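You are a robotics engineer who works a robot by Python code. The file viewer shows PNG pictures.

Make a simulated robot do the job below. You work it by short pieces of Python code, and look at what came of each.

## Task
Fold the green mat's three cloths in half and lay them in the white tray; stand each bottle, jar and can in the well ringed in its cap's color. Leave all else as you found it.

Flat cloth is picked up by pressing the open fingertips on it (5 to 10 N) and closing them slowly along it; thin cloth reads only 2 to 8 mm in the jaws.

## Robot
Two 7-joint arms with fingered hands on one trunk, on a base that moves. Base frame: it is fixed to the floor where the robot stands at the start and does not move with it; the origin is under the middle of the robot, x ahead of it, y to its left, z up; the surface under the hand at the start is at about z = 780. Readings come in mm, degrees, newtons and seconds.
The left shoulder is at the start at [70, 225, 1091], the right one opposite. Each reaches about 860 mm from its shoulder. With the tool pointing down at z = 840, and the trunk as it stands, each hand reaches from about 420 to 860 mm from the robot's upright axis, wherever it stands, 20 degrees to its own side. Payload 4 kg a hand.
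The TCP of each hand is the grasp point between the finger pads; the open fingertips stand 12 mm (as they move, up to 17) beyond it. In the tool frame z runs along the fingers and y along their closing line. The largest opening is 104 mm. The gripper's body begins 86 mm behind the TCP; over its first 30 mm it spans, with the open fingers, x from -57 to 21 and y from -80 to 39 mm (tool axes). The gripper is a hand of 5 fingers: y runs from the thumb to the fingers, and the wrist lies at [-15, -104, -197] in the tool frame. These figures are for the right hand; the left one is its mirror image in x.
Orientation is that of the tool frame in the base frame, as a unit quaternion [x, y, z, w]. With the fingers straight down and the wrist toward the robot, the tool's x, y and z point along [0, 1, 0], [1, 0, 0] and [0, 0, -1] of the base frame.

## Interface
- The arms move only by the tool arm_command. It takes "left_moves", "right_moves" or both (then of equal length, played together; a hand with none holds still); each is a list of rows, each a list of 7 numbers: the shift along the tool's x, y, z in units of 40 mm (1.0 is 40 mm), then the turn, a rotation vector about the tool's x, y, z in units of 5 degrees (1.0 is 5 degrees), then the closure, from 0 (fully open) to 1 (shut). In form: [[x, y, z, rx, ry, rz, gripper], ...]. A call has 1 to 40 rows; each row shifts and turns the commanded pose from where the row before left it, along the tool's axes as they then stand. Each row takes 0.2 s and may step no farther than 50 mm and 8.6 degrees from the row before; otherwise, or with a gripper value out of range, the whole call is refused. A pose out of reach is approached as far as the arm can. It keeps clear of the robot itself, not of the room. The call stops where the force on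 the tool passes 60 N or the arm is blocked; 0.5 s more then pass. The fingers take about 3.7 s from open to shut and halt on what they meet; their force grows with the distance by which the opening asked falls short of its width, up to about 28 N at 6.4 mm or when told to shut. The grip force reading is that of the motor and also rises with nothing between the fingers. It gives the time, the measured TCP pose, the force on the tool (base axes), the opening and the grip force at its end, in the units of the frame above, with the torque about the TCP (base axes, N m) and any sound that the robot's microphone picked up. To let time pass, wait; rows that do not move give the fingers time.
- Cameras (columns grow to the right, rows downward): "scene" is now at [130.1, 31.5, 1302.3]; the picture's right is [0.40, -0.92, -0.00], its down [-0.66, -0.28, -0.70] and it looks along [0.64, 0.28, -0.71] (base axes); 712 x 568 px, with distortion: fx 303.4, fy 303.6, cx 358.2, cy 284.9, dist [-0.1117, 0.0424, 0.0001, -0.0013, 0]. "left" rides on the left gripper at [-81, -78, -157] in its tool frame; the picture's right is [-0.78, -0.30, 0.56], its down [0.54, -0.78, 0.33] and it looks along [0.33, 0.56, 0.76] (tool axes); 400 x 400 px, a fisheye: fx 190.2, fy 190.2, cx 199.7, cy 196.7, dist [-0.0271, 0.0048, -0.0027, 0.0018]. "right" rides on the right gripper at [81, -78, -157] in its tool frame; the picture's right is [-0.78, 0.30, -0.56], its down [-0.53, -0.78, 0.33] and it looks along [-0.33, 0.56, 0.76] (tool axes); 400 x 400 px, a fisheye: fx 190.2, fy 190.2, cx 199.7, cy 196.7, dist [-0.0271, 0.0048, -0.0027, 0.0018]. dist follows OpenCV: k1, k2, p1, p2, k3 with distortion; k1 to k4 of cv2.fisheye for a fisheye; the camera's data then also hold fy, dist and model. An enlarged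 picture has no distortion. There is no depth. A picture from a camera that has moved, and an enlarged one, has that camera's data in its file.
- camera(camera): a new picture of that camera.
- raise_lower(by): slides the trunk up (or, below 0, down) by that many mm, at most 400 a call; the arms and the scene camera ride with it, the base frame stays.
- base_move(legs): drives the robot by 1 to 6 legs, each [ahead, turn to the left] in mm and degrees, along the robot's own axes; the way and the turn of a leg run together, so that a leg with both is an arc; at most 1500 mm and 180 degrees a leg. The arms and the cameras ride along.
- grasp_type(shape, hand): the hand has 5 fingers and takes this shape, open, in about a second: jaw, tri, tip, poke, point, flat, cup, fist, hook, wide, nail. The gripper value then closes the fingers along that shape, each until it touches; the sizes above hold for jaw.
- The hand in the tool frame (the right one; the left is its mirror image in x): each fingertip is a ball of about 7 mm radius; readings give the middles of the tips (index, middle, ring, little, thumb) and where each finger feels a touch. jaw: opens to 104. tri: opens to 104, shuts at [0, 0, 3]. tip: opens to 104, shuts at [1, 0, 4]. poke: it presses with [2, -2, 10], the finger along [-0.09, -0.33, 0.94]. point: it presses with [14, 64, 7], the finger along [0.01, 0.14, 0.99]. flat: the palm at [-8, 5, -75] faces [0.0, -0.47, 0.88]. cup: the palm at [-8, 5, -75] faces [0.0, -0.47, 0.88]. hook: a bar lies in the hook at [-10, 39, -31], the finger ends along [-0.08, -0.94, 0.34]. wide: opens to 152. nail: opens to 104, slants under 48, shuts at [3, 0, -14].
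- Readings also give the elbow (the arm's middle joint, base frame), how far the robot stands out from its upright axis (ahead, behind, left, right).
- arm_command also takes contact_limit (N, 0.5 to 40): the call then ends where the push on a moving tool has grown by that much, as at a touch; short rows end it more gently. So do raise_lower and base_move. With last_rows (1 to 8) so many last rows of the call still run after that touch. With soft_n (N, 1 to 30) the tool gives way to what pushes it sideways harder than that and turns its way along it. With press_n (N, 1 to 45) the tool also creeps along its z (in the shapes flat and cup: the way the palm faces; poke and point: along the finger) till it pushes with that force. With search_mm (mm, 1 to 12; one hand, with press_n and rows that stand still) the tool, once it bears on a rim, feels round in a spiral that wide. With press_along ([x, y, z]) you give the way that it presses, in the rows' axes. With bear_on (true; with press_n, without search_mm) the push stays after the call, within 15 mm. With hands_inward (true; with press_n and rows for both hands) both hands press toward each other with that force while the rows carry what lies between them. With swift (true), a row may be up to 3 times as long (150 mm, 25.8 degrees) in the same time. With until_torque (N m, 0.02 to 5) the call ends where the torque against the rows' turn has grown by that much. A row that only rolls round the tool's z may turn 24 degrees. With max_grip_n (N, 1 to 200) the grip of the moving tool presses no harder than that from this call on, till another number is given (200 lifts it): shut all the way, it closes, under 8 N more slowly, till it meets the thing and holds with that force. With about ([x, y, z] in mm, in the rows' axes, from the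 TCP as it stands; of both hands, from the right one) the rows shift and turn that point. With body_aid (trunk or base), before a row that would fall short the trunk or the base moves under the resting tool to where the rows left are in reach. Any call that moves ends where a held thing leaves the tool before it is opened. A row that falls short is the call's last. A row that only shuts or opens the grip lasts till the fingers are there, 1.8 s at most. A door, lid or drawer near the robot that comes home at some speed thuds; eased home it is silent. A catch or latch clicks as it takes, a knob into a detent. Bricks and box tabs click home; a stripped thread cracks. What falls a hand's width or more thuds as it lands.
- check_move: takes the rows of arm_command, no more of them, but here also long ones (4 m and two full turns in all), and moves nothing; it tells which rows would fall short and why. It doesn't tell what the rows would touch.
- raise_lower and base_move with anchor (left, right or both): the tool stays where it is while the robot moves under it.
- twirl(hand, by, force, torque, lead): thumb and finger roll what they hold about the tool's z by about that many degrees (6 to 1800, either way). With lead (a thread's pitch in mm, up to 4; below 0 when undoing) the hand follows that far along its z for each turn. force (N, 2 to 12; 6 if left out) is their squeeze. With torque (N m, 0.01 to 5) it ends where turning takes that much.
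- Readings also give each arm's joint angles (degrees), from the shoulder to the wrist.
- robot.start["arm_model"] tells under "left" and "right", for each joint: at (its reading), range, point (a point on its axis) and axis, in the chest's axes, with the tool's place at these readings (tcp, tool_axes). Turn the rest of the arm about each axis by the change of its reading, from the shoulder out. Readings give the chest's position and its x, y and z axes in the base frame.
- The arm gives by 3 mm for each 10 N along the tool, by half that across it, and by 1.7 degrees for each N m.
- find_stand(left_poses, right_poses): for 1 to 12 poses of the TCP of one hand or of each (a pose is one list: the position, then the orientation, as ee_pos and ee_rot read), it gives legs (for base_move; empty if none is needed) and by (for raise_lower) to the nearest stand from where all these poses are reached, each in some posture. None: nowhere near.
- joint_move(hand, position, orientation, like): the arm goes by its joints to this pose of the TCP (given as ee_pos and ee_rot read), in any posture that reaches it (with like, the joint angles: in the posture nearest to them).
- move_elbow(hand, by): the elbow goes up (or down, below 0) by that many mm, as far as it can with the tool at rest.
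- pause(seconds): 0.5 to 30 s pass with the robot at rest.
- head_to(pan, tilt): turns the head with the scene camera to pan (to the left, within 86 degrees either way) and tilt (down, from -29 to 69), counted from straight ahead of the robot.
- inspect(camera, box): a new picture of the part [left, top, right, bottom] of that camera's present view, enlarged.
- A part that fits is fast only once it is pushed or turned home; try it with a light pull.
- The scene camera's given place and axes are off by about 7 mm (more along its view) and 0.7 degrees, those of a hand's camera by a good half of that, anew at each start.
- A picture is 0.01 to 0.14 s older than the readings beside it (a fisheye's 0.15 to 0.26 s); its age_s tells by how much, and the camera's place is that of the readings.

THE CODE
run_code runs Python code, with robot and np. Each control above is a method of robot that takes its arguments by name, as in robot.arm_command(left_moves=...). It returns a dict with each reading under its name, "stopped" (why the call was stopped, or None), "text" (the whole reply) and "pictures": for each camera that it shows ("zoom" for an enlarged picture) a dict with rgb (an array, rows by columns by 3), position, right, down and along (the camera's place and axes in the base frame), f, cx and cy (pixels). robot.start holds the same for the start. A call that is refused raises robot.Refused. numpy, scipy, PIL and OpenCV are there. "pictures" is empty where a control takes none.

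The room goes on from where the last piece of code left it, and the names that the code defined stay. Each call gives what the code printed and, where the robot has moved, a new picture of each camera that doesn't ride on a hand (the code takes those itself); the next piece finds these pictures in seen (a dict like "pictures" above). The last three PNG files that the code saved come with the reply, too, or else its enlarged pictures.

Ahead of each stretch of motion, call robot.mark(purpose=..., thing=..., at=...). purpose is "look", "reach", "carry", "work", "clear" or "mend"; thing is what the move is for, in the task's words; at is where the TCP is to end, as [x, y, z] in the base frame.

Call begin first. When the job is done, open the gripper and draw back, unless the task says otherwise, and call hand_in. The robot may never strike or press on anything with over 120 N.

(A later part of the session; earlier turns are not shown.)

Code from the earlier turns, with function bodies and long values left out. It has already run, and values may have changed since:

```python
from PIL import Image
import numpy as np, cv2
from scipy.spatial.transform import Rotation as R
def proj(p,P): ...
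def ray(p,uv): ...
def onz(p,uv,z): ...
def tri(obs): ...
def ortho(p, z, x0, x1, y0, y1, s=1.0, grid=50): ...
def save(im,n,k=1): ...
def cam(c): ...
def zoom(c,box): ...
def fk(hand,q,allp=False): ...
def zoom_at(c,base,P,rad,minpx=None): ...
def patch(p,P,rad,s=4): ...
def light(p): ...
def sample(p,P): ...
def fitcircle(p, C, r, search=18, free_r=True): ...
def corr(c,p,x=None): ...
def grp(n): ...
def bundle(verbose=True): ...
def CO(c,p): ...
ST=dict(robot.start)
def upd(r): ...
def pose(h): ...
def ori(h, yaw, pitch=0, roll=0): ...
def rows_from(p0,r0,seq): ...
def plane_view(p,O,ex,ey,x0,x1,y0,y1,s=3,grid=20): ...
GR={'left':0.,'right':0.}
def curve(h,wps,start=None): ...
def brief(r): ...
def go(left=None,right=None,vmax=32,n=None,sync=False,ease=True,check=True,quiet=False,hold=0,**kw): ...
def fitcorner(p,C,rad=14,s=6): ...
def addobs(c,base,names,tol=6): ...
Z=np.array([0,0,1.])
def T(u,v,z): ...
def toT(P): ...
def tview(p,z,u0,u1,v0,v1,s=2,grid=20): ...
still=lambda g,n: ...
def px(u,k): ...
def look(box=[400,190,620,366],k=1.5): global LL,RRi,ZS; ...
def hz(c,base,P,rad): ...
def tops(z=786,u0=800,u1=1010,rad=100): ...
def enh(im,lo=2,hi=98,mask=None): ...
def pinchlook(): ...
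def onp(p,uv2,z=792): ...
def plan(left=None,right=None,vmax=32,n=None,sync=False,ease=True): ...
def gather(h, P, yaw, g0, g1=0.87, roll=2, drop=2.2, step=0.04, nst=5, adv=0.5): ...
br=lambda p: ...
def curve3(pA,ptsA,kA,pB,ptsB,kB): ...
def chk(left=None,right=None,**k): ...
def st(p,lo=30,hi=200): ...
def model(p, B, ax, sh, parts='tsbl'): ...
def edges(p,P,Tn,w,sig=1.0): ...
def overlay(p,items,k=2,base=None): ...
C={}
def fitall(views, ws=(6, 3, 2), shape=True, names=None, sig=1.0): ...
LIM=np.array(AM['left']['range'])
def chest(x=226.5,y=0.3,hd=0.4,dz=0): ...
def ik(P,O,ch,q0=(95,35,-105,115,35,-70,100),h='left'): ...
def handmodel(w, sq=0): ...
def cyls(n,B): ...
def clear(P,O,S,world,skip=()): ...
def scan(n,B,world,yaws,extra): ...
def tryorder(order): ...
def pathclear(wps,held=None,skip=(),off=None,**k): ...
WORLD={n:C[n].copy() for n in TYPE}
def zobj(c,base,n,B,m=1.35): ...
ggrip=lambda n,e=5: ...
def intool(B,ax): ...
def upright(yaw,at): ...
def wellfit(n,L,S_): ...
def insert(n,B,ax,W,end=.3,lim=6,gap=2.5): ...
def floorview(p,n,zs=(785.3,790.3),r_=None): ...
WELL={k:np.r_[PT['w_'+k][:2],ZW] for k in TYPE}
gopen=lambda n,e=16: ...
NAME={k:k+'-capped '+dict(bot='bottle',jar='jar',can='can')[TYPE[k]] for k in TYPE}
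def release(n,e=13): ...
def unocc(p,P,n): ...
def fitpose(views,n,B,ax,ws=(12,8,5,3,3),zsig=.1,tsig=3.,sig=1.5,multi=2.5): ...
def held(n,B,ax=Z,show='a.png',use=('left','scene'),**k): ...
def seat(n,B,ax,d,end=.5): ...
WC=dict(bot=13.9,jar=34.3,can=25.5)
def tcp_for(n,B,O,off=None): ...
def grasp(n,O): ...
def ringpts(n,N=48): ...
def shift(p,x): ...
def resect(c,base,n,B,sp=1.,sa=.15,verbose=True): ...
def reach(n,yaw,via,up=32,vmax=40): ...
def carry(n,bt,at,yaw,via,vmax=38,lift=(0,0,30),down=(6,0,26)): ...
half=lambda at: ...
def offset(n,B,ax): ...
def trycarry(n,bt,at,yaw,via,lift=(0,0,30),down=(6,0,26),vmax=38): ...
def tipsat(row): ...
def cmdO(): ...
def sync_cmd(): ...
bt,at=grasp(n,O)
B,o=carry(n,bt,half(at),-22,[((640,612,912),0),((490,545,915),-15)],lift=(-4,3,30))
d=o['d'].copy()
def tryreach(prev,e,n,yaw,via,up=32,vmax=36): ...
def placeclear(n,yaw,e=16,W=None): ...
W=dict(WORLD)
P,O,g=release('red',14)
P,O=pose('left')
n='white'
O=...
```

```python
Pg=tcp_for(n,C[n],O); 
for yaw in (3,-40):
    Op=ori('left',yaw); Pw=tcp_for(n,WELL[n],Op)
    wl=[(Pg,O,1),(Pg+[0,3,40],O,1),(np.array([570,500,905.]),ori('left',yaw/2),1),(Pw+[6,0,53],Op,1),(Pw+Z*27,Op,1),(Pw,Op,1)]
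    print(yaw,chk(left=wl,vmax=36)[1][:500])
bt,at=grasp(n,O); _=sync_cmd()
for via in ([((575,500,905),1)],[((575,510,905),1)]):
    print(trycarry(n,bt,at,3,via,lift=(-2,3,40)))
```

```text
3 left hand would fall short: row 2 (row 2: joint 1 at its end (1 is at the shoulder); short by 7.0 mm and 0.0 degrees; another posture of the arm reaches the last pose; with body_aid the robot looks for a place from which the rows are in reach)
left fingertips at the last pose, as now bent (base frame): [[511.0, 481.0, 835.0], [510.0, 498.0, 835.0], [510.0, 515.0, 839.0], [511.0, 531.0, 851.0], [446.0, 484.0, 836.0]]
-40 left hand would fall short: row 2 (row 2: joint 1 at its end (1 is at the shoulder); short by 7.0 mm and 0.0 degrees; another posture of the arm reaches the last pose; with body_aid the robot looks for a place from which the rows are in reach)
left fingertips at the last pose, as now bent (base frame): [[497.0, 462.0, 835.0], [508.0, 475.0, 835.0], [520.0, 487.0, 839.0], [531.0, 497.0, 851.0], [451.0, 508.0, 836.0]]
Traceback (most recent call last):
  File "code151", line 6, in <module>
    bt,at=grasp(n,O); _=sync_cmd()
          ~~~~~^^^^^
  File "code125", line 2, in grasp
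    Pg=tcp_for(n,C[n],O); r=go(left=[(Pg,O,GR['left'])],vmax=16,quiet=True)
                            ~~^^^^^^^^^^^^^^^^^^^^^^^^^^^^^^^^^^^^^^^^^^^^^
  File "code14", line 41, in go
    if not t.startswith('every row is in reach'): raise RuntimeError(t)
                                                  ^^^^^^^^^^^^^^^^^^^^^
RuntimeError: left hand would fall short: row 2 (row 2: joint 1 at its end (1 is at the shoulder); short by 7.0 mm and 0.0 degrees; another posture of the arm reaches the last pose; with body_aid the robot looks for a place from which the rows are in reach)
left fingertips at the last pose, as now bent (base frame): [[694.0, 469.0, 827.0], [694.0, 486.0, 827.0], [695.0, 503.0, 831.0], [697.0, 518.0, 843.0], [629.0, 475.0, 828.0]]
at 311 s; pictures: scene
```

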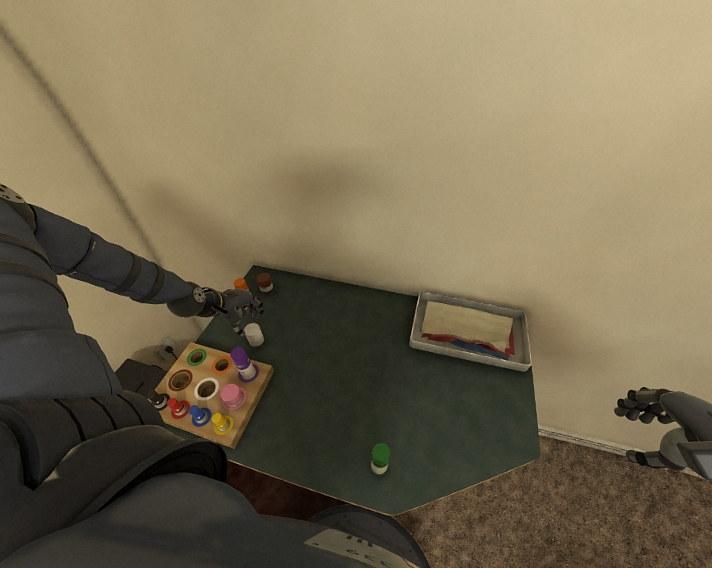

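```python
def curchest(): return np.array(ST['chest position']),np.array(ST['chest axes']).T
def jac(q):
    p,o,pts,ax=fk('left',q,True); return np.vstack([np.cross(ax,p-pts).T,200*ax.T]),p,o,pts
def manifold(q,sgn,N=120,step=3):
    q=np.array(q,float); _,p0,o0,_=jac(q); out=[]; v0=None; cp,ca=curchest()
    for i in range(N):
        J,p,o,pts=jac(q); v=np.linalg.svd(J)[2][-1]
        if v0 is None: v=v*sgn*np.sign(v[0])
        elif v@v0<0: v=-v
        v0=v; out.append((q.copy(),cp+ca@pts[3])); q=q+v*step
        for _ in range(3):
            J,p,o,pts=jac(q); q=q+np.degrees(np.linalg.pinv(J)@np.r_[p0-p,200*R.from_matrix(o0@o.T).as_rotvec()])
        if (q<LIM[:,0]).any() or (q>LIM[:,1]).any(): break
    return out
q0=ST['left_joint angles']
for s in (1,-1):
    print('dir',s)
    for q,e in manifold(q0,s)[::4]: print(q.round(0),e.round(0),np.min(np.minimum(q-LIM[:,0],LIM[:,1]-q)).round(0))
```

```text
dir 1
[-60. 113.  -1.  98. 146.  13. -33.] [ 414.  510. 1332.] 6.0
[-60. 111.   1.  99. 153.  12. -42.] [ 405.  514. 1326.] 6.0
[-60. 109.   3.  99. 160.  11. -51.] [ 397.  517. 1321.] 4.0
dir -1
[-60. 113.  -1.  98. 146.  13. -33.] [ 414.  510. 1332.] 6.0
[-60. 115.  -3.  98. 139.  15. -24.] [ 426.  504. 1338.] 6.0
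[-61. 119.  -5.  98. 133.  17. -15.] [ 440.  496. 1344.] 5.0
[-62. 123.  -8.  98. 128.  20.  -6.] [ 458.  484. 1351.] 4.0
[-63. 128. -12.  98. 125.  25.   3.] [ 481.  468. 1357.] 3.0
[-66. 134. -16.  98. 123.  30.  11.] [ 506.  447. 1360.] 0.0
at 311 s; pictures: none, as the robot has not moved
```

```python
P,O=pose('left'); Og=ori('left',0); Pg=tcp_for(n,C[n],Og); g=GR['left']
for vm in (4,8,16,33):
    print(vm,chk(left=[(Pg,Og,g)],vmax=vm)[1].split('\n')[0][:400])
for yaw in (-20,-10,10,20):
    O_=ori('left',yaw); print(yaw,chk(left=[(tcp_for(n,C[n],O_),O_,g)],vmax=8)[1].split('\n')[0][:300])
rng=np.random.default_rng(0)
def allik(P,O,ch,N=40):
    out=[]
    for i in range(N):
        q,e,m=ik(P,O,ch,rng.uniform(LIM[:,0],LIM[:,1]))
        if e<.5 and not any(np.abs(q-x[0]).max()<8 for x in out): out.append((q,m))
    return sorted(out,key=lambda x:-x[1])
ch=curchest()
for nm,P_,O_ in (('grasp',Pg,Og),('place3',tcp_for(n,WELL[n],ori('left',3)),ori('left',3)),('place-40',tcp_for(n,WELL[n],ori('left',-40)),ori('left',-40))):
    print(nm)
    for q,m in allik(P_,O_,ch): print('  ',q.round(0),round(m),(ch[0]+ch[1]@fk('left',q,True)[2][3]).round(0))
```

```text
4 left hand would fall short: row 9 (row 9: joint 1 at its end (1 is at the shoulder); short by 4.0 mm and 0.0 degrees; another posture of the arm reaches the last pose; with body_aid the robot looks for a place from which the rows are in reach)
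8 left hand would fall short: row 5 (row 5: joint 1 at its end (1 is at the shoulder); short by 5.0 mm and 0.0 degrees; another posture of the arm reaches the last pose; with body_aid the robot looks for a place from which the rows are in reach)
16 left hand would fall short: row 2 (row 2: joint 1 at its end (1 is at the shoulder); short by 7.0 mm and 0.0 degrees; another posture of the arm reaches the last pose; with body_aid the robot looks for a place from which the rows are in reach)
33 left hand would fall short: row 1 (row 1: joint 1 at its end (1 is at the shoulder); short by 7.0 mm and 0.0 degrees; another posture of the arm reaches the last pose; with body_aid the robot looks for a place from which the rows are in reach)
-20 left hand would fall short: row 5 (row 5: joint 1 at its end (1 is at the shoulder); short by 7.0 mm and 4.0 degrees; another posture of the arm reaches the last pose; with body_aid the robot looks for a place from which the rows are in reach)
-10 left hand would fall short: row 5 (row 5: joint 1 at its end (1 is at the shoulder); short by 5.0 mm and 1.0 degrees; another posture of the arm reaches the last pose; with body_aid the robot looks for a place from which the rows are in reach)
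10 left hand would fall short: row 5 (row 5: joint 1 at its end (1 is at the shoulder); short by 6.0 mm and 2.0 degrees; another posture of the arm reaches the last pose; with body_aid the robot looks for a place from which the rows are in reach)
20 left hand would fall short: row 5 (row 5: joint 1, 5 at its end (1 is at the shoulder); short by 8.0 mm and 4.0 degrees; another posture of the arm reaches the last pose; with body_aid the robot looks for a place from which the rows are in reach)
grasp
   [ 19.  82. -60.  95.  45. -17.  42.] 49 [ 324.  531. 1230.]
   [ 11.  81. -51.  95.  47. -18.  39.] 49 [ 319.  530. 1225.]
   [-12.  35.  21.  95.  47. -59. -17.] 49 [ 259.  403. 1018.]
   [   8.   81.  -47.   95. -132.   18. -143.] 29 [ 317.  530. 1222.]
   [  24.   82.  -66.   95. -136.   16. -136.] 28 [ 327.  531. 1233.]
   [  -2.   18.   35.   95. -143.   72.  148.] 21 [300. 326. 973.]
   [  70.   -3.  117.   95.  -29.  -79. -114.] 20 [ 602.  211. 1158.]
   [ 79.   3. 127.  95. 144.  73.  56.] 20 [ 615.  242. 1206.]
place3
   [ -8. 103. -69. 113. 119.  28. -24.] 31 [ 309.  531. 1339.]
   [-30.  11.  52. 113.  53. -71. -39.] 31 [146. 287. 997.]
   [ -26.    8.   55.  113. -129.   76.  137.] 31 [165. 271. 984.]
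   [  40.  102. -108.  113.  -54.  -19.  141.] 31 [ 256.  531. 1322.]
   [  64.  105. -127.  113.  -42.  -14.  125.] 20 [ 224.  527. 1307.]
   [ -3.  -3.  73. 113.  36. -94. -62.] 20 [286. 210. 950.]
   [148.  74. 130. 113. 118.  34. -17.] 17 [ 347.  526. 1345.]
   [  72.  107. -133.  113.  -32.  -12.  113.] 14 [ 209.  524. 1299.]
   [  78.   22.  136.  113.  -40.  -91. -151.] 11 [ 586.  343. 1205.]
   [153.  75. 126. 113. -62. -33. 161.] 11 [ 337.  527. 1344.]
   [ 83.  27. 139. 113. 136.  86.  24.] 8 [ 579.  367. 1231.]
   [  93.  116. -144.  113.   25.  -11.   47.] 3 [ 161.  507. 1263.]
   [  95.  118. -144.  113. -146.   12. -143.] 3 [ 153.  503. 1255.]
place-40
   [ -0. 101. -70.  98.  25.  27.  33.] 46 [ 301.  533. 1327.]
   [-34.  30.  45.  98.  80. -81. -75.] 32 [ 152.  387. 1044.]
   [-35.  31.  45.  98. -99.  79. 105.] 31 [ 149.  391. 1049.]
   [ -19.  102.  -56.   98. -144.  -29. -155.] 17 [ 323.  531. 1334.]
   [149.  75. 133.  98.  44.  32.  19.] 14 [ 341.  528. 1338.]
   [ 81.  30. 134.  98. 108.  90.   3.] 13 [ 569.  382. 1228.]
   [ 151.   76.  131.   98. -138.  -31. -160.] 12 [ 338.  528. 1338.]
   [  95.  110. -141.   98.  139.  -31.  -96.] 6 [ 196.  520. 1262.]
at 311 s; pictures: scene
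```

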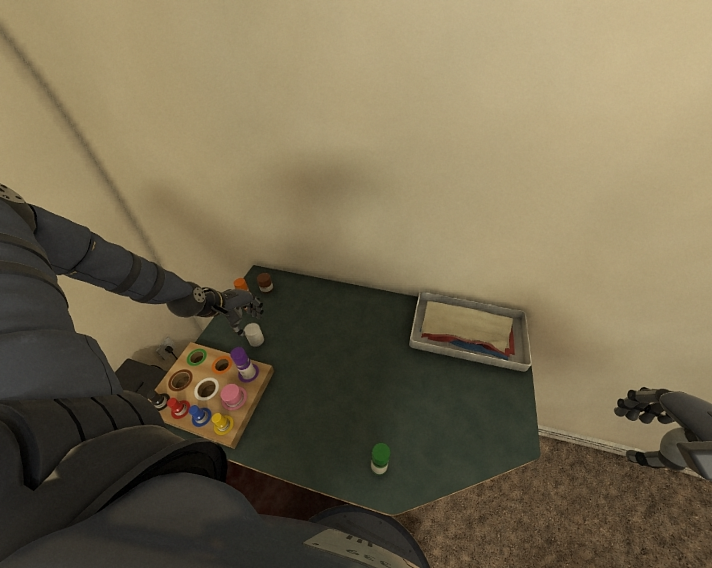

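```python
print(P,Pg)
dz=np.array([0,0,P[2]-Pg[2]])
Op=ori('left',3); Pw=tcp_for('white',WELL['white'],Op)
wl=[(Pg+[-2,3,40],Og,1),(np.array([575,505,905.]),ori('left',1),1),(Pw+[6,0,53],Op,1),(Pw+Z*27,Op,1),(Pw,Op,1)]
sh=lambda wl:[(p+dz,o,g) for p,o,g in wl]
print(chk(left=sh(wl),vmax=36)[1].split('\n')[0][:400])
for yb in (10,20,30):
    Ob=ori('left',yb); Pb=tcp_for('brown',C['brown'],Ob)
    w2=wl+[(Pw+Z*30,Op,.5),(np.array([600,510,930.]),ori('left',10),.5),(np.array([760,530,940.]),Ob,.5),(Pb+Z*40,Ob,.5),(Pb,Ob,.5)]
    print(yb,chk(left=sh(w2),vmax=45)[1].split('\n')[0][:400])
```

```text
[661.7 476.  863.5] [661.57326816 475.75149595 831.8       ]
every row is in reach
10 left hand would fall short: row 20, 21, 22, 23 (row 20: joint 1, 5 at its end (1 is at the shoulder); short by 21.0 mm and 0.0 degrees; another posture of the arm reaches the last pose; with body_aid the robot looks for a place from which the rows are in reach)
20 left hand would fall short: row 20, 21, 22, 23 (row 20: joint 1 at its end (1 is at the shoulder); short by 15.0 mm and 0.0 degrees; another posture of the arm reaches the last pose; with body_aid the robot looks for a place from which the rows are in reach)
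30 left hand would fall short: row 20, 21, 22, 23 (row 20: joint 1, 2 at its end (1 is at the shoulder); short by 16.0 mm and 0.0 degrees; another posture of the arm reaches the last pose; with body_aid the robot looks for a place from which the rows are in reach)
at 311 s; pictures: scene
```

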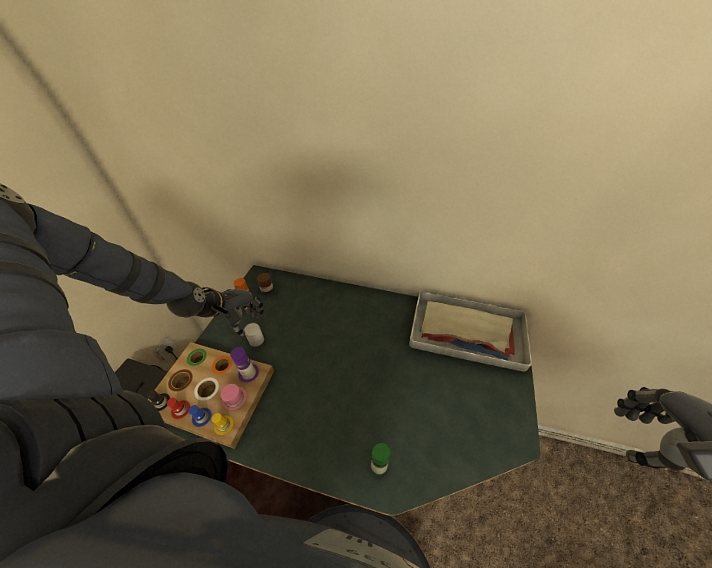

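```python
robot.mark(purpose='reach',thing=NAME[n],at=Pg.tolist())
r=upd(robot.raise_lower(by=-31.7)); brief(r); print(ST['chest position'],ST['chest axes'])
P,O=pose('left'); print('to go',(Pg-P).round(1))
if np.linalg.norm((Pg-P)[:2])<2 and abs(Pg[2]-P[2])<1.6:
    r=upd(robot.arm_command(left_moves=still(1,1),max_grip_n=10)); GR['left']=1.; brief(r); print(r['left_fingertips'])
    B,ax,L,S_=held(n,C[n],use=('left',)); bt,at=intool(B,ax)
else:
    L=cam('left'); save(np.array(Image.fromarray(L['rgb']).resize((800,800),Image.LANCZOS)),'c.png')
```

```text
t 311.7 stopped: None
  left [661.5, 475.5, 832.4] F [-0.5, -0.8, 1.0] w 49.6 gf 0.0 q [-60, 113, -1, 99, 146, 13, -33] elbow [415.0, 530.0, 1294.0]
  right [629.7, -300.5, 1010.9] F [1.9, -0.4, -1.1] w 45.6 gf 0.1 q [76, 91, -89, 143, -134, 54, -117] elbow [311.0, -555.0, 1245.0]
[225.7, -21.6, 1249.8] [[1.0, 0.0031, 0.0002], [-0.0031, 0.9998, 0.0175], [-0.0002, -0.0175, 0.9998]]
to go [ 0.1  0.3 -0.6]
t 313.1 stopped: None
  left [661.4, 475.7, 832.2] F [-0.8, -0.7, 1.7] w 35.7 gf 10.1 q [-60, 113, -1, 99, 146, 13, -33] elbow [415.0, 530.0, 1294.0]
  right [629.6, -300.6, 1011.0] F [1.1, -0.4, -1.2] w 45.6 gf 0.2 q [76, 91, -88, 143, -133, 54, -117] elbow [311.0, -555.0, 1245.0]
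  | left_mean force: [-0.58, -0.79, 1.24]
  | left_touch: [[-5.3, 19.3, 3.6], [9.6, 20.2, 3.6], -, -, [0.5, -20.3, 2.4]]
  | right_mean force: [1.65, -0.29, -1.1]
  | left joints allow a turn about the tool's z of: [20.0, -20.0]
[[-5.5, 25.5, 3.6], [11.1, 25.0, 4.2], [28.3, 20.0, 0.4], [43.3, 22.5, -12.3], [-0.3, -25.5, 2.5]]
base [662.4 478.4 780.3] tilt [1.8 0.7] score 0.88 | in tool [ 2.5  1.  51.9] [-1.  -1.7]
at 313 s; pictures: scene, a.png
```

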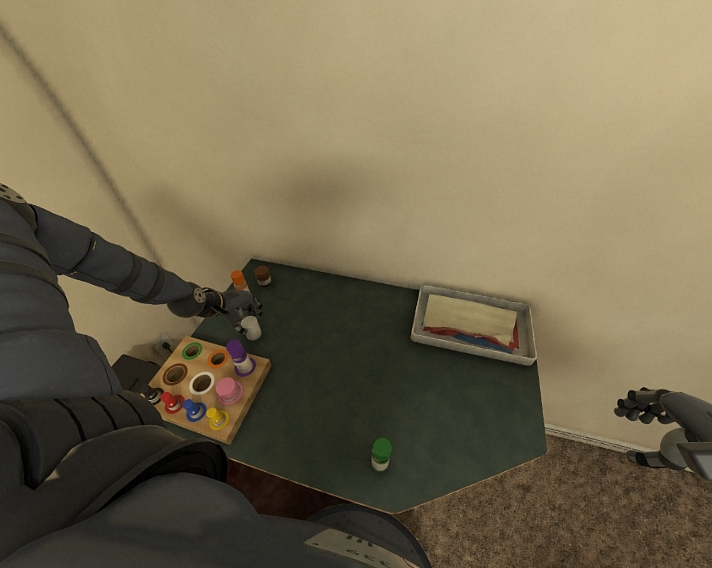

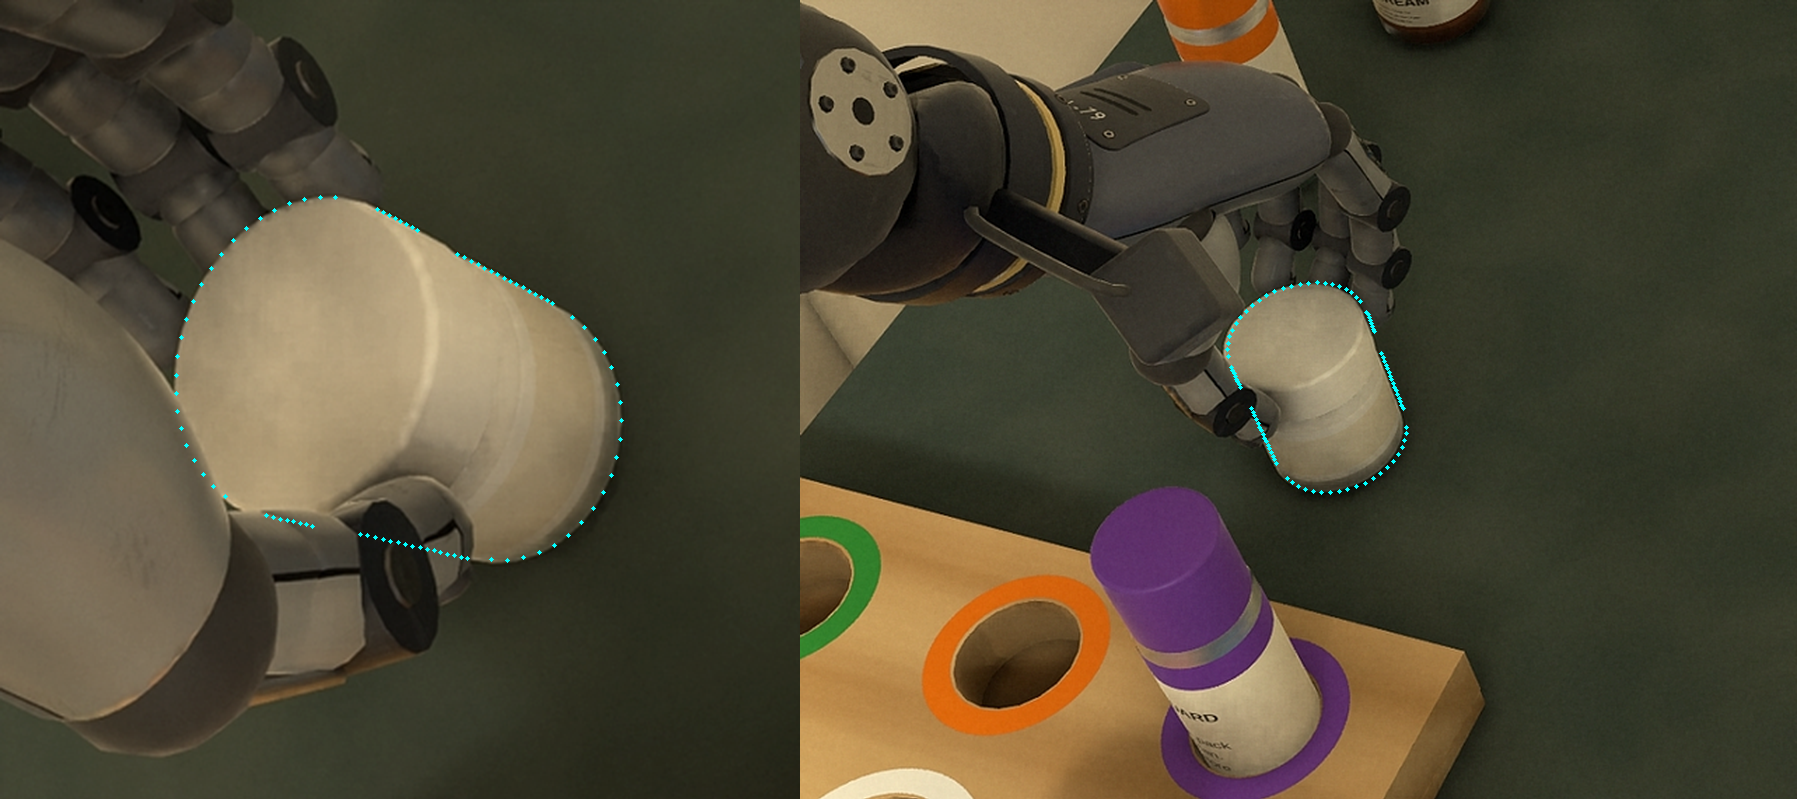

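```python
_=sync_cmd()
c=trycarry(n,bt,at,3,[((575,503,895),1)],lift=(-2,3,40),down=(10,0,22),vmax=32); print(c)
assert c[1][1].startswith('every') and c[0][0]>12
B,o=carry(n,bt,at,3,[((575,503,895),1)],lift=(-2,3,40),down=(10,0,22),vmax=32)
```

```text
cmd - measured [ 0.3  0.1 -1.3] [-0.27 -0.08 -0.16]
((np.float64(35.7), 'blue', 39, 'held'), (12, 'every row is in reach\nleft fingertips at the last pose, as now bent (base frame): [[502.0, 480.0, 863.0], [501.0, 497.0, 864.0], [495.0, 514.0, 868.0], [496.0, 529.0, 880.0], [451.0, 484.0, 863.0]]'), array([476.7, 485.2, 867.6]))
clear (np.float64(35.7), 'blue', 39, 'held')
t 316.8 stopped: None
  left [477.6, 484.7, 866.6] F [-0.3, 0.6, -0.8] w 34.7 gf 10.0 q [-8, 113, -70, 121, 118, 31, -20] elbow [316.0, 537.0, 1356.0]
  right [629.7, -300.5, 1011.0] F [0.3, -1.3, -0.7] w 45.6 gf 0.1 q [76, 91, -88, 143, -133, 54, -117] elbow [310.0, -555.0, 1244.0]
  | left_mean force: [-0.35, 0.44, -0.27]
  | left_touch: [[-4.4, 19.7, 3.8], [9.3, 20.3, 4.5], -, -, [1.0, -19.2, 3.6]]
  | right_mean force: [0.35, -1.39, -0.71]
  | left joints allow a turn about the tool's z of: [280.0, -30.0]
[[-5.5, 25.5, 3.6], [11.1, 25.0, 4.2], [28.3, 20.0, 0.4], [43.3, 22.5, -12.3], [-0.3, -25.5, 2.5]]
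well left [-0.13 -0.4 ] 30.52 0.63
well scene [-0.11 -0.03] 30.53 0.77
left off [0.24 0.86 4.54] tilt [-0.3 -0.6] 0.83
scene off [-0.32  0.85  4.52] tilt [-0.4 -0.6] 0.68
combined offset, lift in hand [-0.18  0.49  0.63]
at 317 s; pictures: scene, a.png
```

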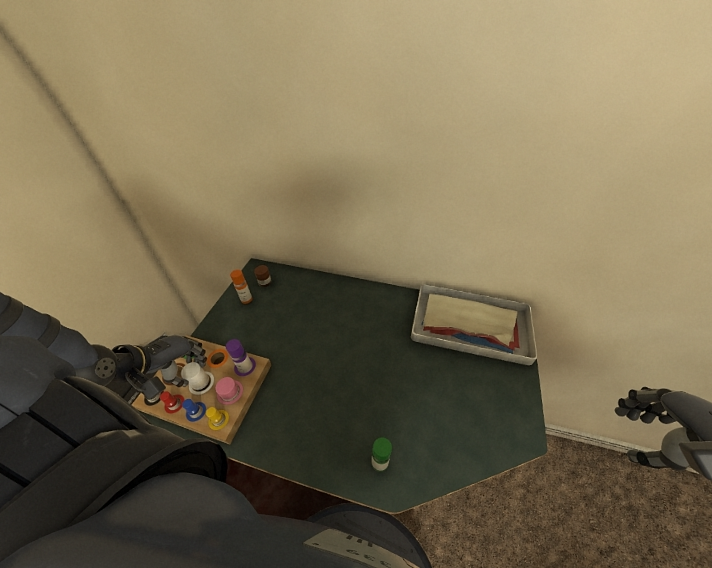

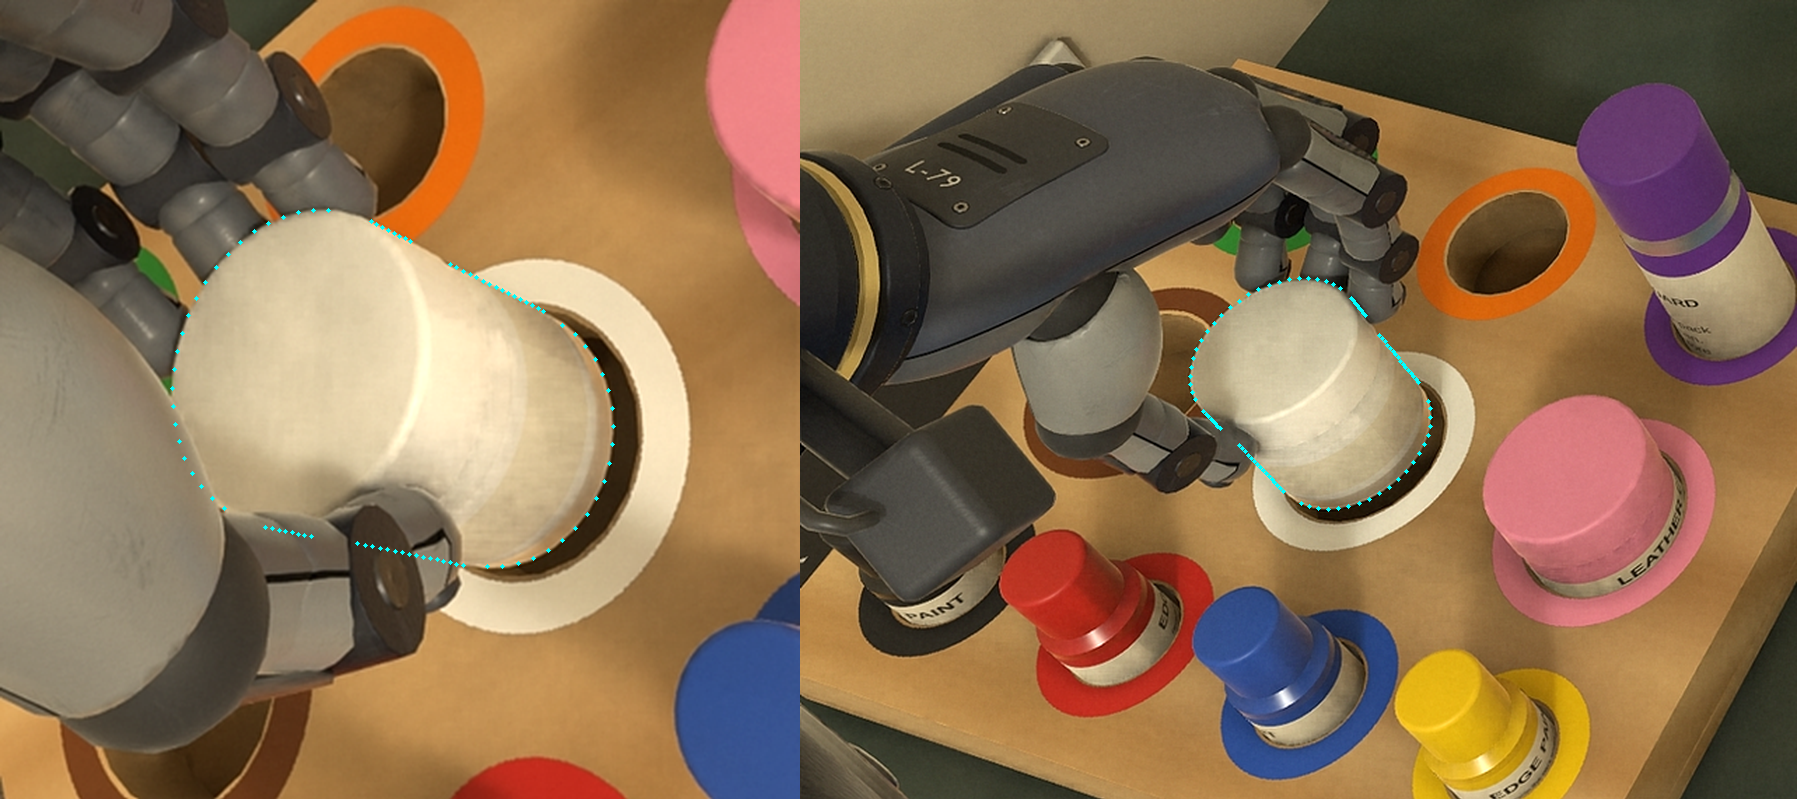

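```python
t=chk(left=[(pose('left')[0]-Z*27,pose('left')[1],1)],vmax=6)[1]; assert t.startswith('every'),t
r=seat(n,B,o['left'][1],o['d'])
```

```text
t 318.3 stopped: None
  left [477.8, 485.4, 840.6] F [-0.3, -0.8, 0.7] w 35.0 gf 9.9 q [-9, 108, -69, 118, 118, 31, -22] elbow [315.0, 545.0, 1329.0]
  right [629.7, -300.2, 1011.0] F [0.4, -1.3, -0.7] w 45.6 gf 0.0 q [76, 91, -88, 143, -133, 54, -117] elbow [310.0, -555.0, 1244.0]
  | left_touch: [[-5.5, 19.6, 3.7], [9.1, 20.1, 4.4], -, -, [-0.1, -20.0, 3.0]]
  | left joints allow a turn about the tool's z of: [280.0, -30.0]
base z now 788.8
at 318 s; pictures: scene, b.png
```

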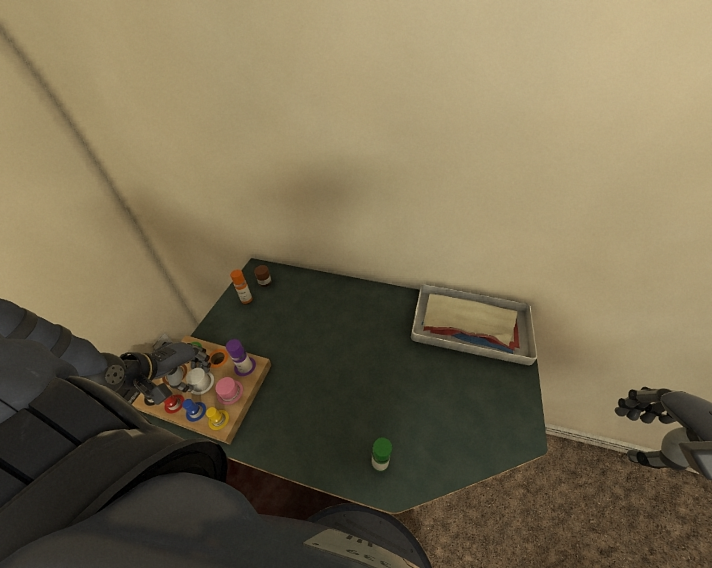

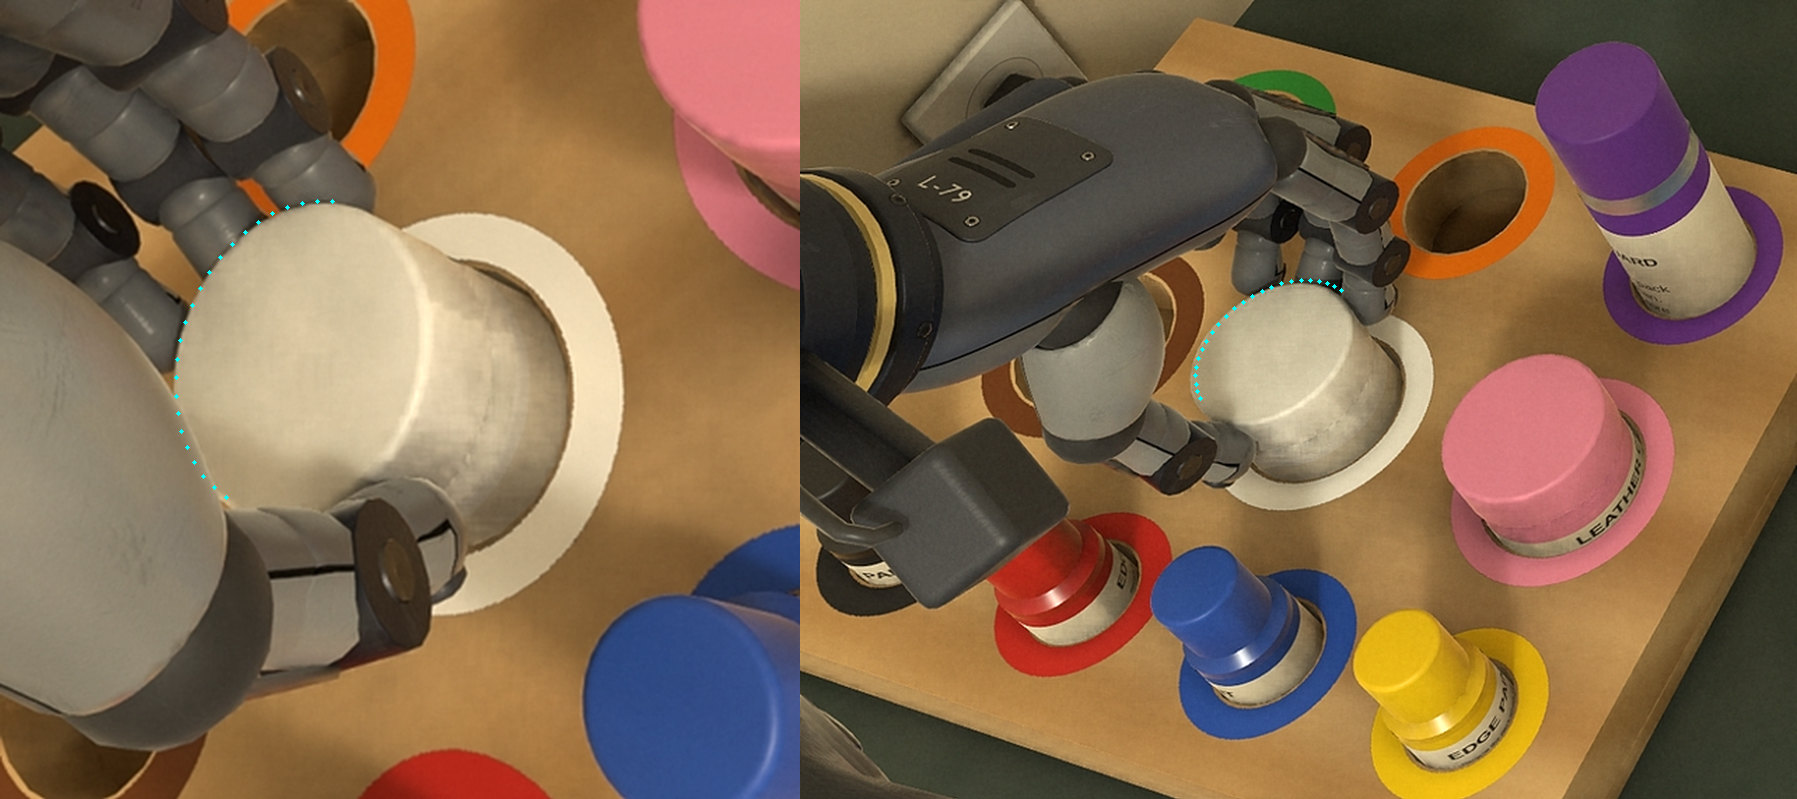

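```python
ch=curchest(); P,O=pose('left'); qn=np.array(ST['left_joint angles'])
def fkw(q,ch):
    p,o=fk('left',q); return ch[0]+ch[1]@p,R.from_matrix(ch[1]@o)
p_,o_=fkw(qn,ch); print('model error',(p_-P).round(1),(o_*O.inv()).as_rotvec(degrees=True).round(1))
W=dict(WORLD); W['white']=WELL['white']
for yaw in range(0,61,10):
    O_=ori('left',yaw); Pg=tcp_for('brown',C['brown'],O_); print('pick',yaw,clear(Pg,O_,handmodel(104*(1-gopen('brown')),0),W,('brown',)),[(q.round(0).tolist(),round(m)) for q,m in allik(Pg,O_,ch,12)[:2]])
for yaw in range(-60,61,10): 
    W2=dict(W); W2['orange']=WELL['orange']; print('place',yaw,placeclear('brown',yaw,W=W),placeclear('brown',yaw,W=W2))
```

```text
model error [-0.4  2.1 -4.5] [-0.   0.  -0.1]
pick 0 (np.float64(12.534445070664606), 'orange') [([54.0, 22.0, 64.0, 36.0, -6.0, -63.0, -62.0], 34), ([47.0, 50.0, -43.0, 36.0, 86.0, -43.0, -33.0], 34)]
pick 10 (np.float64(15.96781056902249), 'orange') [([41.0, 48.0, -29.0, 43.0, 64.0, -44.0, -14.0], 41), ([52.0, 55.0, -63.0, 43.0, 86.0, -34.0, -10.0], 41)]
pick 20 (np.float64(21.262238703068576), 'orange') [([37.0, 28.0, 21.0, 48.0, 18.0, -57.0, -16.0], 46), ([37.0, 44.0, -17.0, 48.0, 45.0, -48.0, 2.0], 46)]
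pick 30 (np.float64(27.804307266053144), 'orange') [([44.0, 52.0, -45.0, 50.0, 49.0, -43.0, 29.0], 48), ([51.0, 55.0, -63.0, 50.0, 57.0, -39.0, 34.0], 48)]
pick 40 (np.float64(35.07224459947642), 'orange') [([40.0, 47.0, -33.0, 51.0, 34.0, -51.0, 39.0], 49), ([43.0, 49.0, -42.0, 51.0, 38.0, -49.0, 43.0], 49)]
pick 50 (np.float64(42.62650712589456), 'orange') [([37.0, 30.0, 5.0, 50.0, 2.0, -60.0, 33.0], 48), ([48.0, 50.0, -51.0, 50.0, 36.0, -53.0, 58.0], 48)]
pick 60 (np.float64(40.19802902062823), 'orange') [([44.0, 43.0, -35.0, 48.0, 22.0, -61.0, 62.0], 46), ([52.0, 48.0, -57.0, 48.0, 35.0, -57.0, 70.0], 46)]
place -60 (np.float64(8.109954327076402), 'white') (np.float64(8.109954327076402), 'white')
place -50 (np.float64(11.739334034907767), 'white') (np.float64(11.739334034907767), 'white')
place -40 (np.float64(17.217401053449688), 'white') (np.float64(17.217401053449688), 'white')
place -30 (np.float64(11.812574387024757), 'black') (np.float64(11.812574387024757), 'black')
place -20 (np.float64(6.48591045434015), 'black') (np.float64(6.48591045434015), 'black')
place -10 (np.float64(3.3523226011139347), 'black') (np.float64(3.3523226011139347), 'black')
place 0 (np.float64(3.3475944817396552), 'black') (np.float64(3.3475944817396552), 'black')
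place 10 (np.float64(6.47339534430299), 'black') (np.float64(6.47339534430299), 'black')
place 20 (np.float64(11.795396495083754), 'black') (np.float64(11.795396495083754), 'black')
place 30 (np.float64(18.31240147455316), 'black') (np.float64(18.31240147455316), 'black')
place 40 (np.float64(19.15985588290559), 'red') (np.float64(19.15985588290559), 'red')
place 50 (np.float64(19.953672658915295), 'red') (np.float64(19.953672658915295), 'red')
place 60 (np.float64(21.74491406605525), 'white') (np.float64(21.74491406605525), 'white')
at 318 s; pictures: none, as the robot has not moved
```

```python
def track(q,P,O,ch,off):
    q=np.array(q,float); Pc=ch[1].T@(P+off-ch[0]); Oc=ch[1].T@O.as_matrix()
    for _ in range(40):
        J,p,o,pts=jac(q); e=np.r_[Pc-p,200*R.from_matrix(Oc@o.T).as_rotvec()]; e*=min(1,15/max(np.linalg.norm(e),1e-9)); q=q+np.degrees(np.linalg.pinv(J)@e)
    return q
def jsim(q0,q1,ch,off,w,W,skip=()):
    S=handmodel(w,0); Ps=[]; best=(1e3,)
    for t in np.linspace(0,1,41):
        p,o=fkw(q0+(q1-q0)*t,ch); p=p-off; Ps.append(p); c=clear(p,o,S,W,skip)
        if c[0]<best[0]: best=(round(c[0],1),c[1],t)
    Ps=np.array(Ps); d=Ps[-1]-Ps[0]; u=d/np.linalg.norm(d); dev=np.linalg.norm((Ps-Ps[0])-np.outer((Ps-Ps[0])@u,u),axis=1).max()
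    return best,round(dev),Ps
off=p_-P
for zs in (900,940):
  qs=track(qn,np.r_[P[:2]+[8,5],zs],O,ch,off); print('start',zs,qs.round(0))
  for yaw in (0,10,20):
    Ot=ori('left',yaw); Pt=tcp_for('orange',C['orange'],Ot)+Z*50
    q,e,m=ik(Pt+off,Ot,ch,(40,60,-60,70,90,-30,-10)); fam=manifold(q,1)+manifold(q,-1)
    fam=[f for f in fam if np.min(np.minimum(f[0]-LIM[:,0],LIM[:,1]-f[0]))>25 and f[0][1]<80]
    fam.sort(key=lambda f:np.linalg.norm(f[0]-qs))
    for f in fam[:12:4]:
        b,dev,Ps=jsim(qs,f[0],ch,off,50,W); print(yaw,f[0].round(0),'elbow',f[1].round(0),b,dev,'z',Ps[:,2].min().round(),Ps[:,2].max().round(),Ps[[10,20,30]].round().tolist())
```

```text
start 900 [ -6. 119. -71. 123. 113.  29. -13.]
0 [ 42.  80. -55.  74.  94. -39. -12.] elbow [ 352.  529. 1205.] (np.float64(0.3), 'orange', np.float64(0.775)) 35 z 882.0 936.0 [[553.0, 514.0, 883.0], [625.0, 540.0, 885.0], [693.0, 562.0, 903.0]]
0 [ 35.  79. -46.  74.  92. -41. -12.] elbow [ 350.  528. 1196.] (np.float64(2.1), 'orange', np.float64(0.75)) 33 z 882.0 936.0 [[558.0, 509.0, 883.0], [633.0, 534.0, 887.0], [700.0, 558.0, 907.0]]
0 [ 28.  77. -37.  74.  89. -43. -12.] elbow [ 348.  527. 1185.] (np.float64(4.9), 'orange', np.float64(0.75)) 35 z 882.0 936.0 [[564.0, 503.0, 883.0], [643.0, 526.0, 889.0], [708.0, 553.0, 911.0]]
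10 [ 36.  80. -48.  79.  80. -40.   9.] elbow [ 348.  530. 1201.] (np.float64(2.6), 'orange', np.float64(0.775)) 36 z 882.0 936.0 [[555.0, 499.0, 884.0], [628.0, 519.0, 886.0], [697.0, 547.0, 905.0]]
10 [ 29.  78. -39.  79.  78. -42.   8.] elbow [ 346.  528. 1191.] (np.float64(5.0), 'orange', np.float64(0.775)) 40 z 882.0 936.0 [[560.0, 493.0, 883.0], [636.0, 512.0, 887.0], [704.0, 542.0, 908.0]]
10 [ 24.  77. -32.  79.  76. -44.   8.] elbow [ 344.  527. 1182.] (np.float64(6.6), 'orange', np.float64(0.7250000000000001)) 45 z 882.0 936.0 [[564.0, 488.0, 883.0], [643.0, 506.0, 888.0], [710.0, 538.0, 911.0]]
20 [ 37.  80. -50.  82.  67. -43.  28.] elbow [ 348.  529. 1201.] (np.float64(1.3), 'orange', np.float64(0.8)) 43 z 880.0 936.0 [[551.0, 488.0, 883.0], [621.0, 506.0, 882.0], [692.0, 537.0, 901.0]]
20 [ 30.  78. -40.  82.  66. -44.  27.] elbow [ 346.  528. 1191.] (np.float64(2.9), 'orange', np.float64(0.775)) 48 z 880.0 936.0 [[556.0, 483.0, 882.0], [629.0, 499.0, 884.0], [699.0, 533.0, 904.0]]
20 [ 25.  77. -33.  82.  65. -46.  26.] elbow [ 345.  527. 1182.] (np.float64(4.8), 'orange', np.float64(0.75)) 54 z 880.0 936.0 [[560.0, 478.0, 882.0], [636.0, 493.0, 884.0], [705.0, 529.0, 906.0]]
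start 940 [ -2. 127. -72. 127. 108.  26.  -5.]
0 [ 42.  80. -55.  74.  94. -39. -12.] elbow [ 352.  529. 1205.] (np.float64(11.3), 'orange', np.float64(0.8)) 37 z 907.0 940.0 [[547.0, 524.0, 915.0], [618.0, 554.0, 907.0], [689.0, 572.0, 915.0]]
0 [ 35.  79. -46.  74.  92. -41. -12.] elbow [ 350.  528. 1196.] (np.float64(14.4), 'orange', np.float64(0.75)) 31 z 909.0 940.0 [[553.0, 519.0, 915.0], [628.0, 547.0, 910.0], [697.0, 568.0, 920.0]]
0 [ 28.  77. -37.  74.  89. -43. -12.] elbow [ 348.  527. 1185.] (np.float64(16.8), 'orange', np.float64(0.7250000000000001)) 28 z 911.0 940.0 [[559.0, 513.0, 915.0], [638.0, 538.0, 912.0], [705.0, 562.0, 924.0]]
10 [ 36.  80. -48.  79.  80. -40.   9.] elbow [ 348.  530. 1201.] (np.float64(12.6), 'orange', np.float64(0.775)) 30 z 908.0 940.0 [[550.0, 509.0, 915.0], [622.0, 533.0, 908.0], [693.0, 557.0, 917.0]]
10 [ 29.  78. -39.  79.  78. -42.   8.] elbow [ 346.  528. 1191.] (np.float64(15.2), 'orange', np.float64(0.75)) 31 z 909.0 940.0 [[555.0, 503.0, 914.0], [632.0, 525.0, 910.0], [701.0, 552.0, 921.0]]
10 [ 24.  77. -32.  79.  76. -44.   8.] elbow [ 344.  527. 1182.] (np.float64(17.7), 'orange', np.float64(0.75)) 34 z 909.0 940.0 [[560.0, 498.0, 914.0], [639.0, 518.0, 911.0], [708.0, 547.0, 923.0]]
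20 [ 37.  80. -50.  82.  67. -43.  28.] elbow [ 348.  529. 1201.] (np.float64(9.2), 'orange', np.float64(0.8)) 36 z 904.0 940.0 [[546.0, 499.0, 913.0], [616.0, 520.0, 904.0], [689.0, 548.0, 913.0]]
20 [ 30.  78. -40.  82.  66. -44.  27.] elbow [ 346.  528. 1191.] (np.float64(11.9), 'orange', np.float64(0.775)) 38 z 905.0 940.0 [[551.0, 493.0, 913.0], [625.0, 513.0, 905.0], [697.0, 543.0, 916.0]]
20 [ 25.  77. -33.  82.  65. -46.  26.] elbow [ 345.  527. 1182.] (np.float64(14.2), 'orange', np.float64(0.775)) 43 z 906.0 940.0 [[555.0, 489.0, 912.0], [632.0, 506.0, 906.0], [704.0, 538.0, 919.0]]
at 318 s; pictures: none, as the robot has not moved
```

```python
Ot=ori('left',10); Pg=tcp_for('orange',C['orange'],Ot)
for Ps_,zt in (([505,497,955],960),([505,497,965],970),([530,505,965],970)):
    Os=ori('left',4); qs=track(qn,np.array(Ps_,float),Os,ch,off); Pt=np.r_[Pg[:2],zt]
    q,e,m=ik(Pt+off,Ot,ch,(40,60,-60,70,90,-30,-10)); fam=manifold(q,1)+manifold(q,-1)
    fam=[f for f in fam if np.min(np.minimum(f[0]-LIM[:,0],LIM[:,1]-f[0]))>25 and f[0][1]<80]; fam.sort(key=lambda f:np.linalg.norm(f[0]-qs))
    print(Ps_,zt,qs.round(0))
    for f in fam[:30:6]:
        b,dev,Ps=jsim(qs,f[0],ch,off,50,W); print('  ',f[0].round(0),'elbow',f[1].round(0),b,dev,'z',Ps[:,2].min().round(),'grasp q',track(f[0],Pg,Ot,ch,off).round(0))
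g=gopen('white',16); g0=GR['left']; GR['left']=g; W0=WORLD['white'].copy(); WORLD['white']=WELL['white'].copy()
wl=[(P+Z*30,O,g),(np.array([505,497,965.]),ori('left',4),g)]; print(pathclear(wl),pathclear(wl,skip=('white',)),chk(left=wl,vmax=36)[1].split('\n')[0]); GR['left']=g0; WORLD['white']=W0
print(WC,gopen('orange'),g)
```

```text
[505, 497, 955] 960 [  2. 128. -69. 125. 104.  18.   2.]
   [ 30.  80. -37.  80.  78. -45.   8.] elbow [ 342.  530. 1200.] (np.float64(39.4), 'orange', np.float64(0.7000000000000001)) 23 z 934.0 grasp q [ 26.  74. -40.  74.  76. -37.   7.]
   [ 22.  77. -26.  80.  75. -48.   7.] elbow [ 341.  528. 1184.] (np.float64(42.9), 'orange', np.float64(0.675)) 29 z 934.0 grasp q [ 19.  71. -28.  74.  72. -41.   5.]
   [ 15.  72. -12.  80.  70. -54.   5.] elbow [ 340.  521. 1156.] (np.float64(50.9), 'orange', np.float64(0.6000000000000001)) 45 z 933.0 grasp q [ 14.  66. -15.  74.  67. -47.   2.]
   [ 13.  65.  -1.  80.  63. -61.   1.] elbow [ 345.  507. 1118.] (np.float64(46.0), 'purple', np.float64(0.225)) 65 z 932.0 grasp q [ 11.  59.  -3.  74.  60. -53.  -2.]
   [ 14.  56.   9.  80.  55. -69.  -4.] elbow [ 357.  485. 1080.] (np.float64(37.3), 'purple', np.float64(0.225)) 85 z 932.0 grasp q [ 12.  51.   7.  74.  53. -60.  -8.]
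[505, 497, 965] 970 [  4. 129. -70. 125. 101.  17.   6.]
   [ 27.  80. -32.  81.  78. -47.   8.] elbow [ 341.  530. 1198.] (np.float64(50.5), 'orange', np.float64(0.675)) 24 z 944.0 grasp q [ 23.  73. -35.  74.  75. -39.   6.]
   [ 20.  77. -21.  81.  74. -51.   7.] elbow [ 340.  527. 1180.] (np.float64(54.3), 'orange', np.float64(0.65)) 31 z 944.0 grasp q [ 17.  69. -23.  74.  71. -43.   4.]
   [ 14.  70.  -8.  81.  68. -57.   4.] elbow [ 341.  518. 1147.] (np.float64(58.4), 'purple', np.float64(0.125)) 48 z 942.0 grasp q [ 12.  63. -11.  74.  65. -49.   1.]
   [ 13.  62.   3.  81.  61. -65.  -0.] elbow [ 349.  501. 1108.] (np.float64(51.1), 'purple', np.float64(0.225)) 68 z 942.0 grasp q [ 11.  56.   1.  74.  58. -56.  -4.]
   [ 16.  54.  12.  81.  52. -73.  -6.] elbow [ 365.  477. 1071.] (np.float64(44.5), 'purple', np.float64(0.2)) 86 z 942.0 grasp q [ 12.  48.  11.  74.  50. -63. -10.]
[530, 505, 965] 970 [  7. 126. -66. 122. 103.  10.   5.]
   [ 27.  80. -32.  81.  78. -47.   8.] elbow [ 341.  530. 1198.] (np.float64(55.0), 'orange', np.float64(0.65)) 17 z 952.0 grasp q [ 23.  73. -35.  74.  75. -39.   6.]
   [ 20.  77. -21.  81.  74. -51.   7.] elbow [ 340.  527. 1180.] (np.float64(59.1), 'orange', np.float64(0.625)) 25 z 952.0 grasp q [ 17.  69. -23.  74.  71. -43.   4.]
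   [ 14.  70.  -8.  81.  68. -57.   4.] elbow [ 341.  518. 1147.] (np.float64(63.5), 'orange', np.float64(1.0)) 44 z 951.0 grasp q [ 12.  63. -11.  74.  65. -49.   1.]
   [ 13.  62.   3.  81.  61. -65.  -0.] elbow [ 349.  501. 1108.] (np.float64(62.7), 'purple', np.float64(0.17500000000000002)) 65 z 950.0 grasp q [ 11.  56.   1.  74.  58. -56.  -4.]
   [ 16.  54.  12.  81.  52. -73.  -6.] elbow [ 365.  477. 1071.] (np.float64(57.6), 'purple', np.float64(0.17500000000000002)) 84 z 951.0 grasp q [ 12.  48.  11.  74.  50. -63. -10.]
(np.float64(2.9), 'white', 0, 'hand') (np.float64(16.2), 'red', 0, 'hand') every row is in reach
{'bot': 13.9, 'jar': 34.3, 'can': 25.5} 0.6009615384615384 0.5163461538461539
at 318 s; pictures: scene
```

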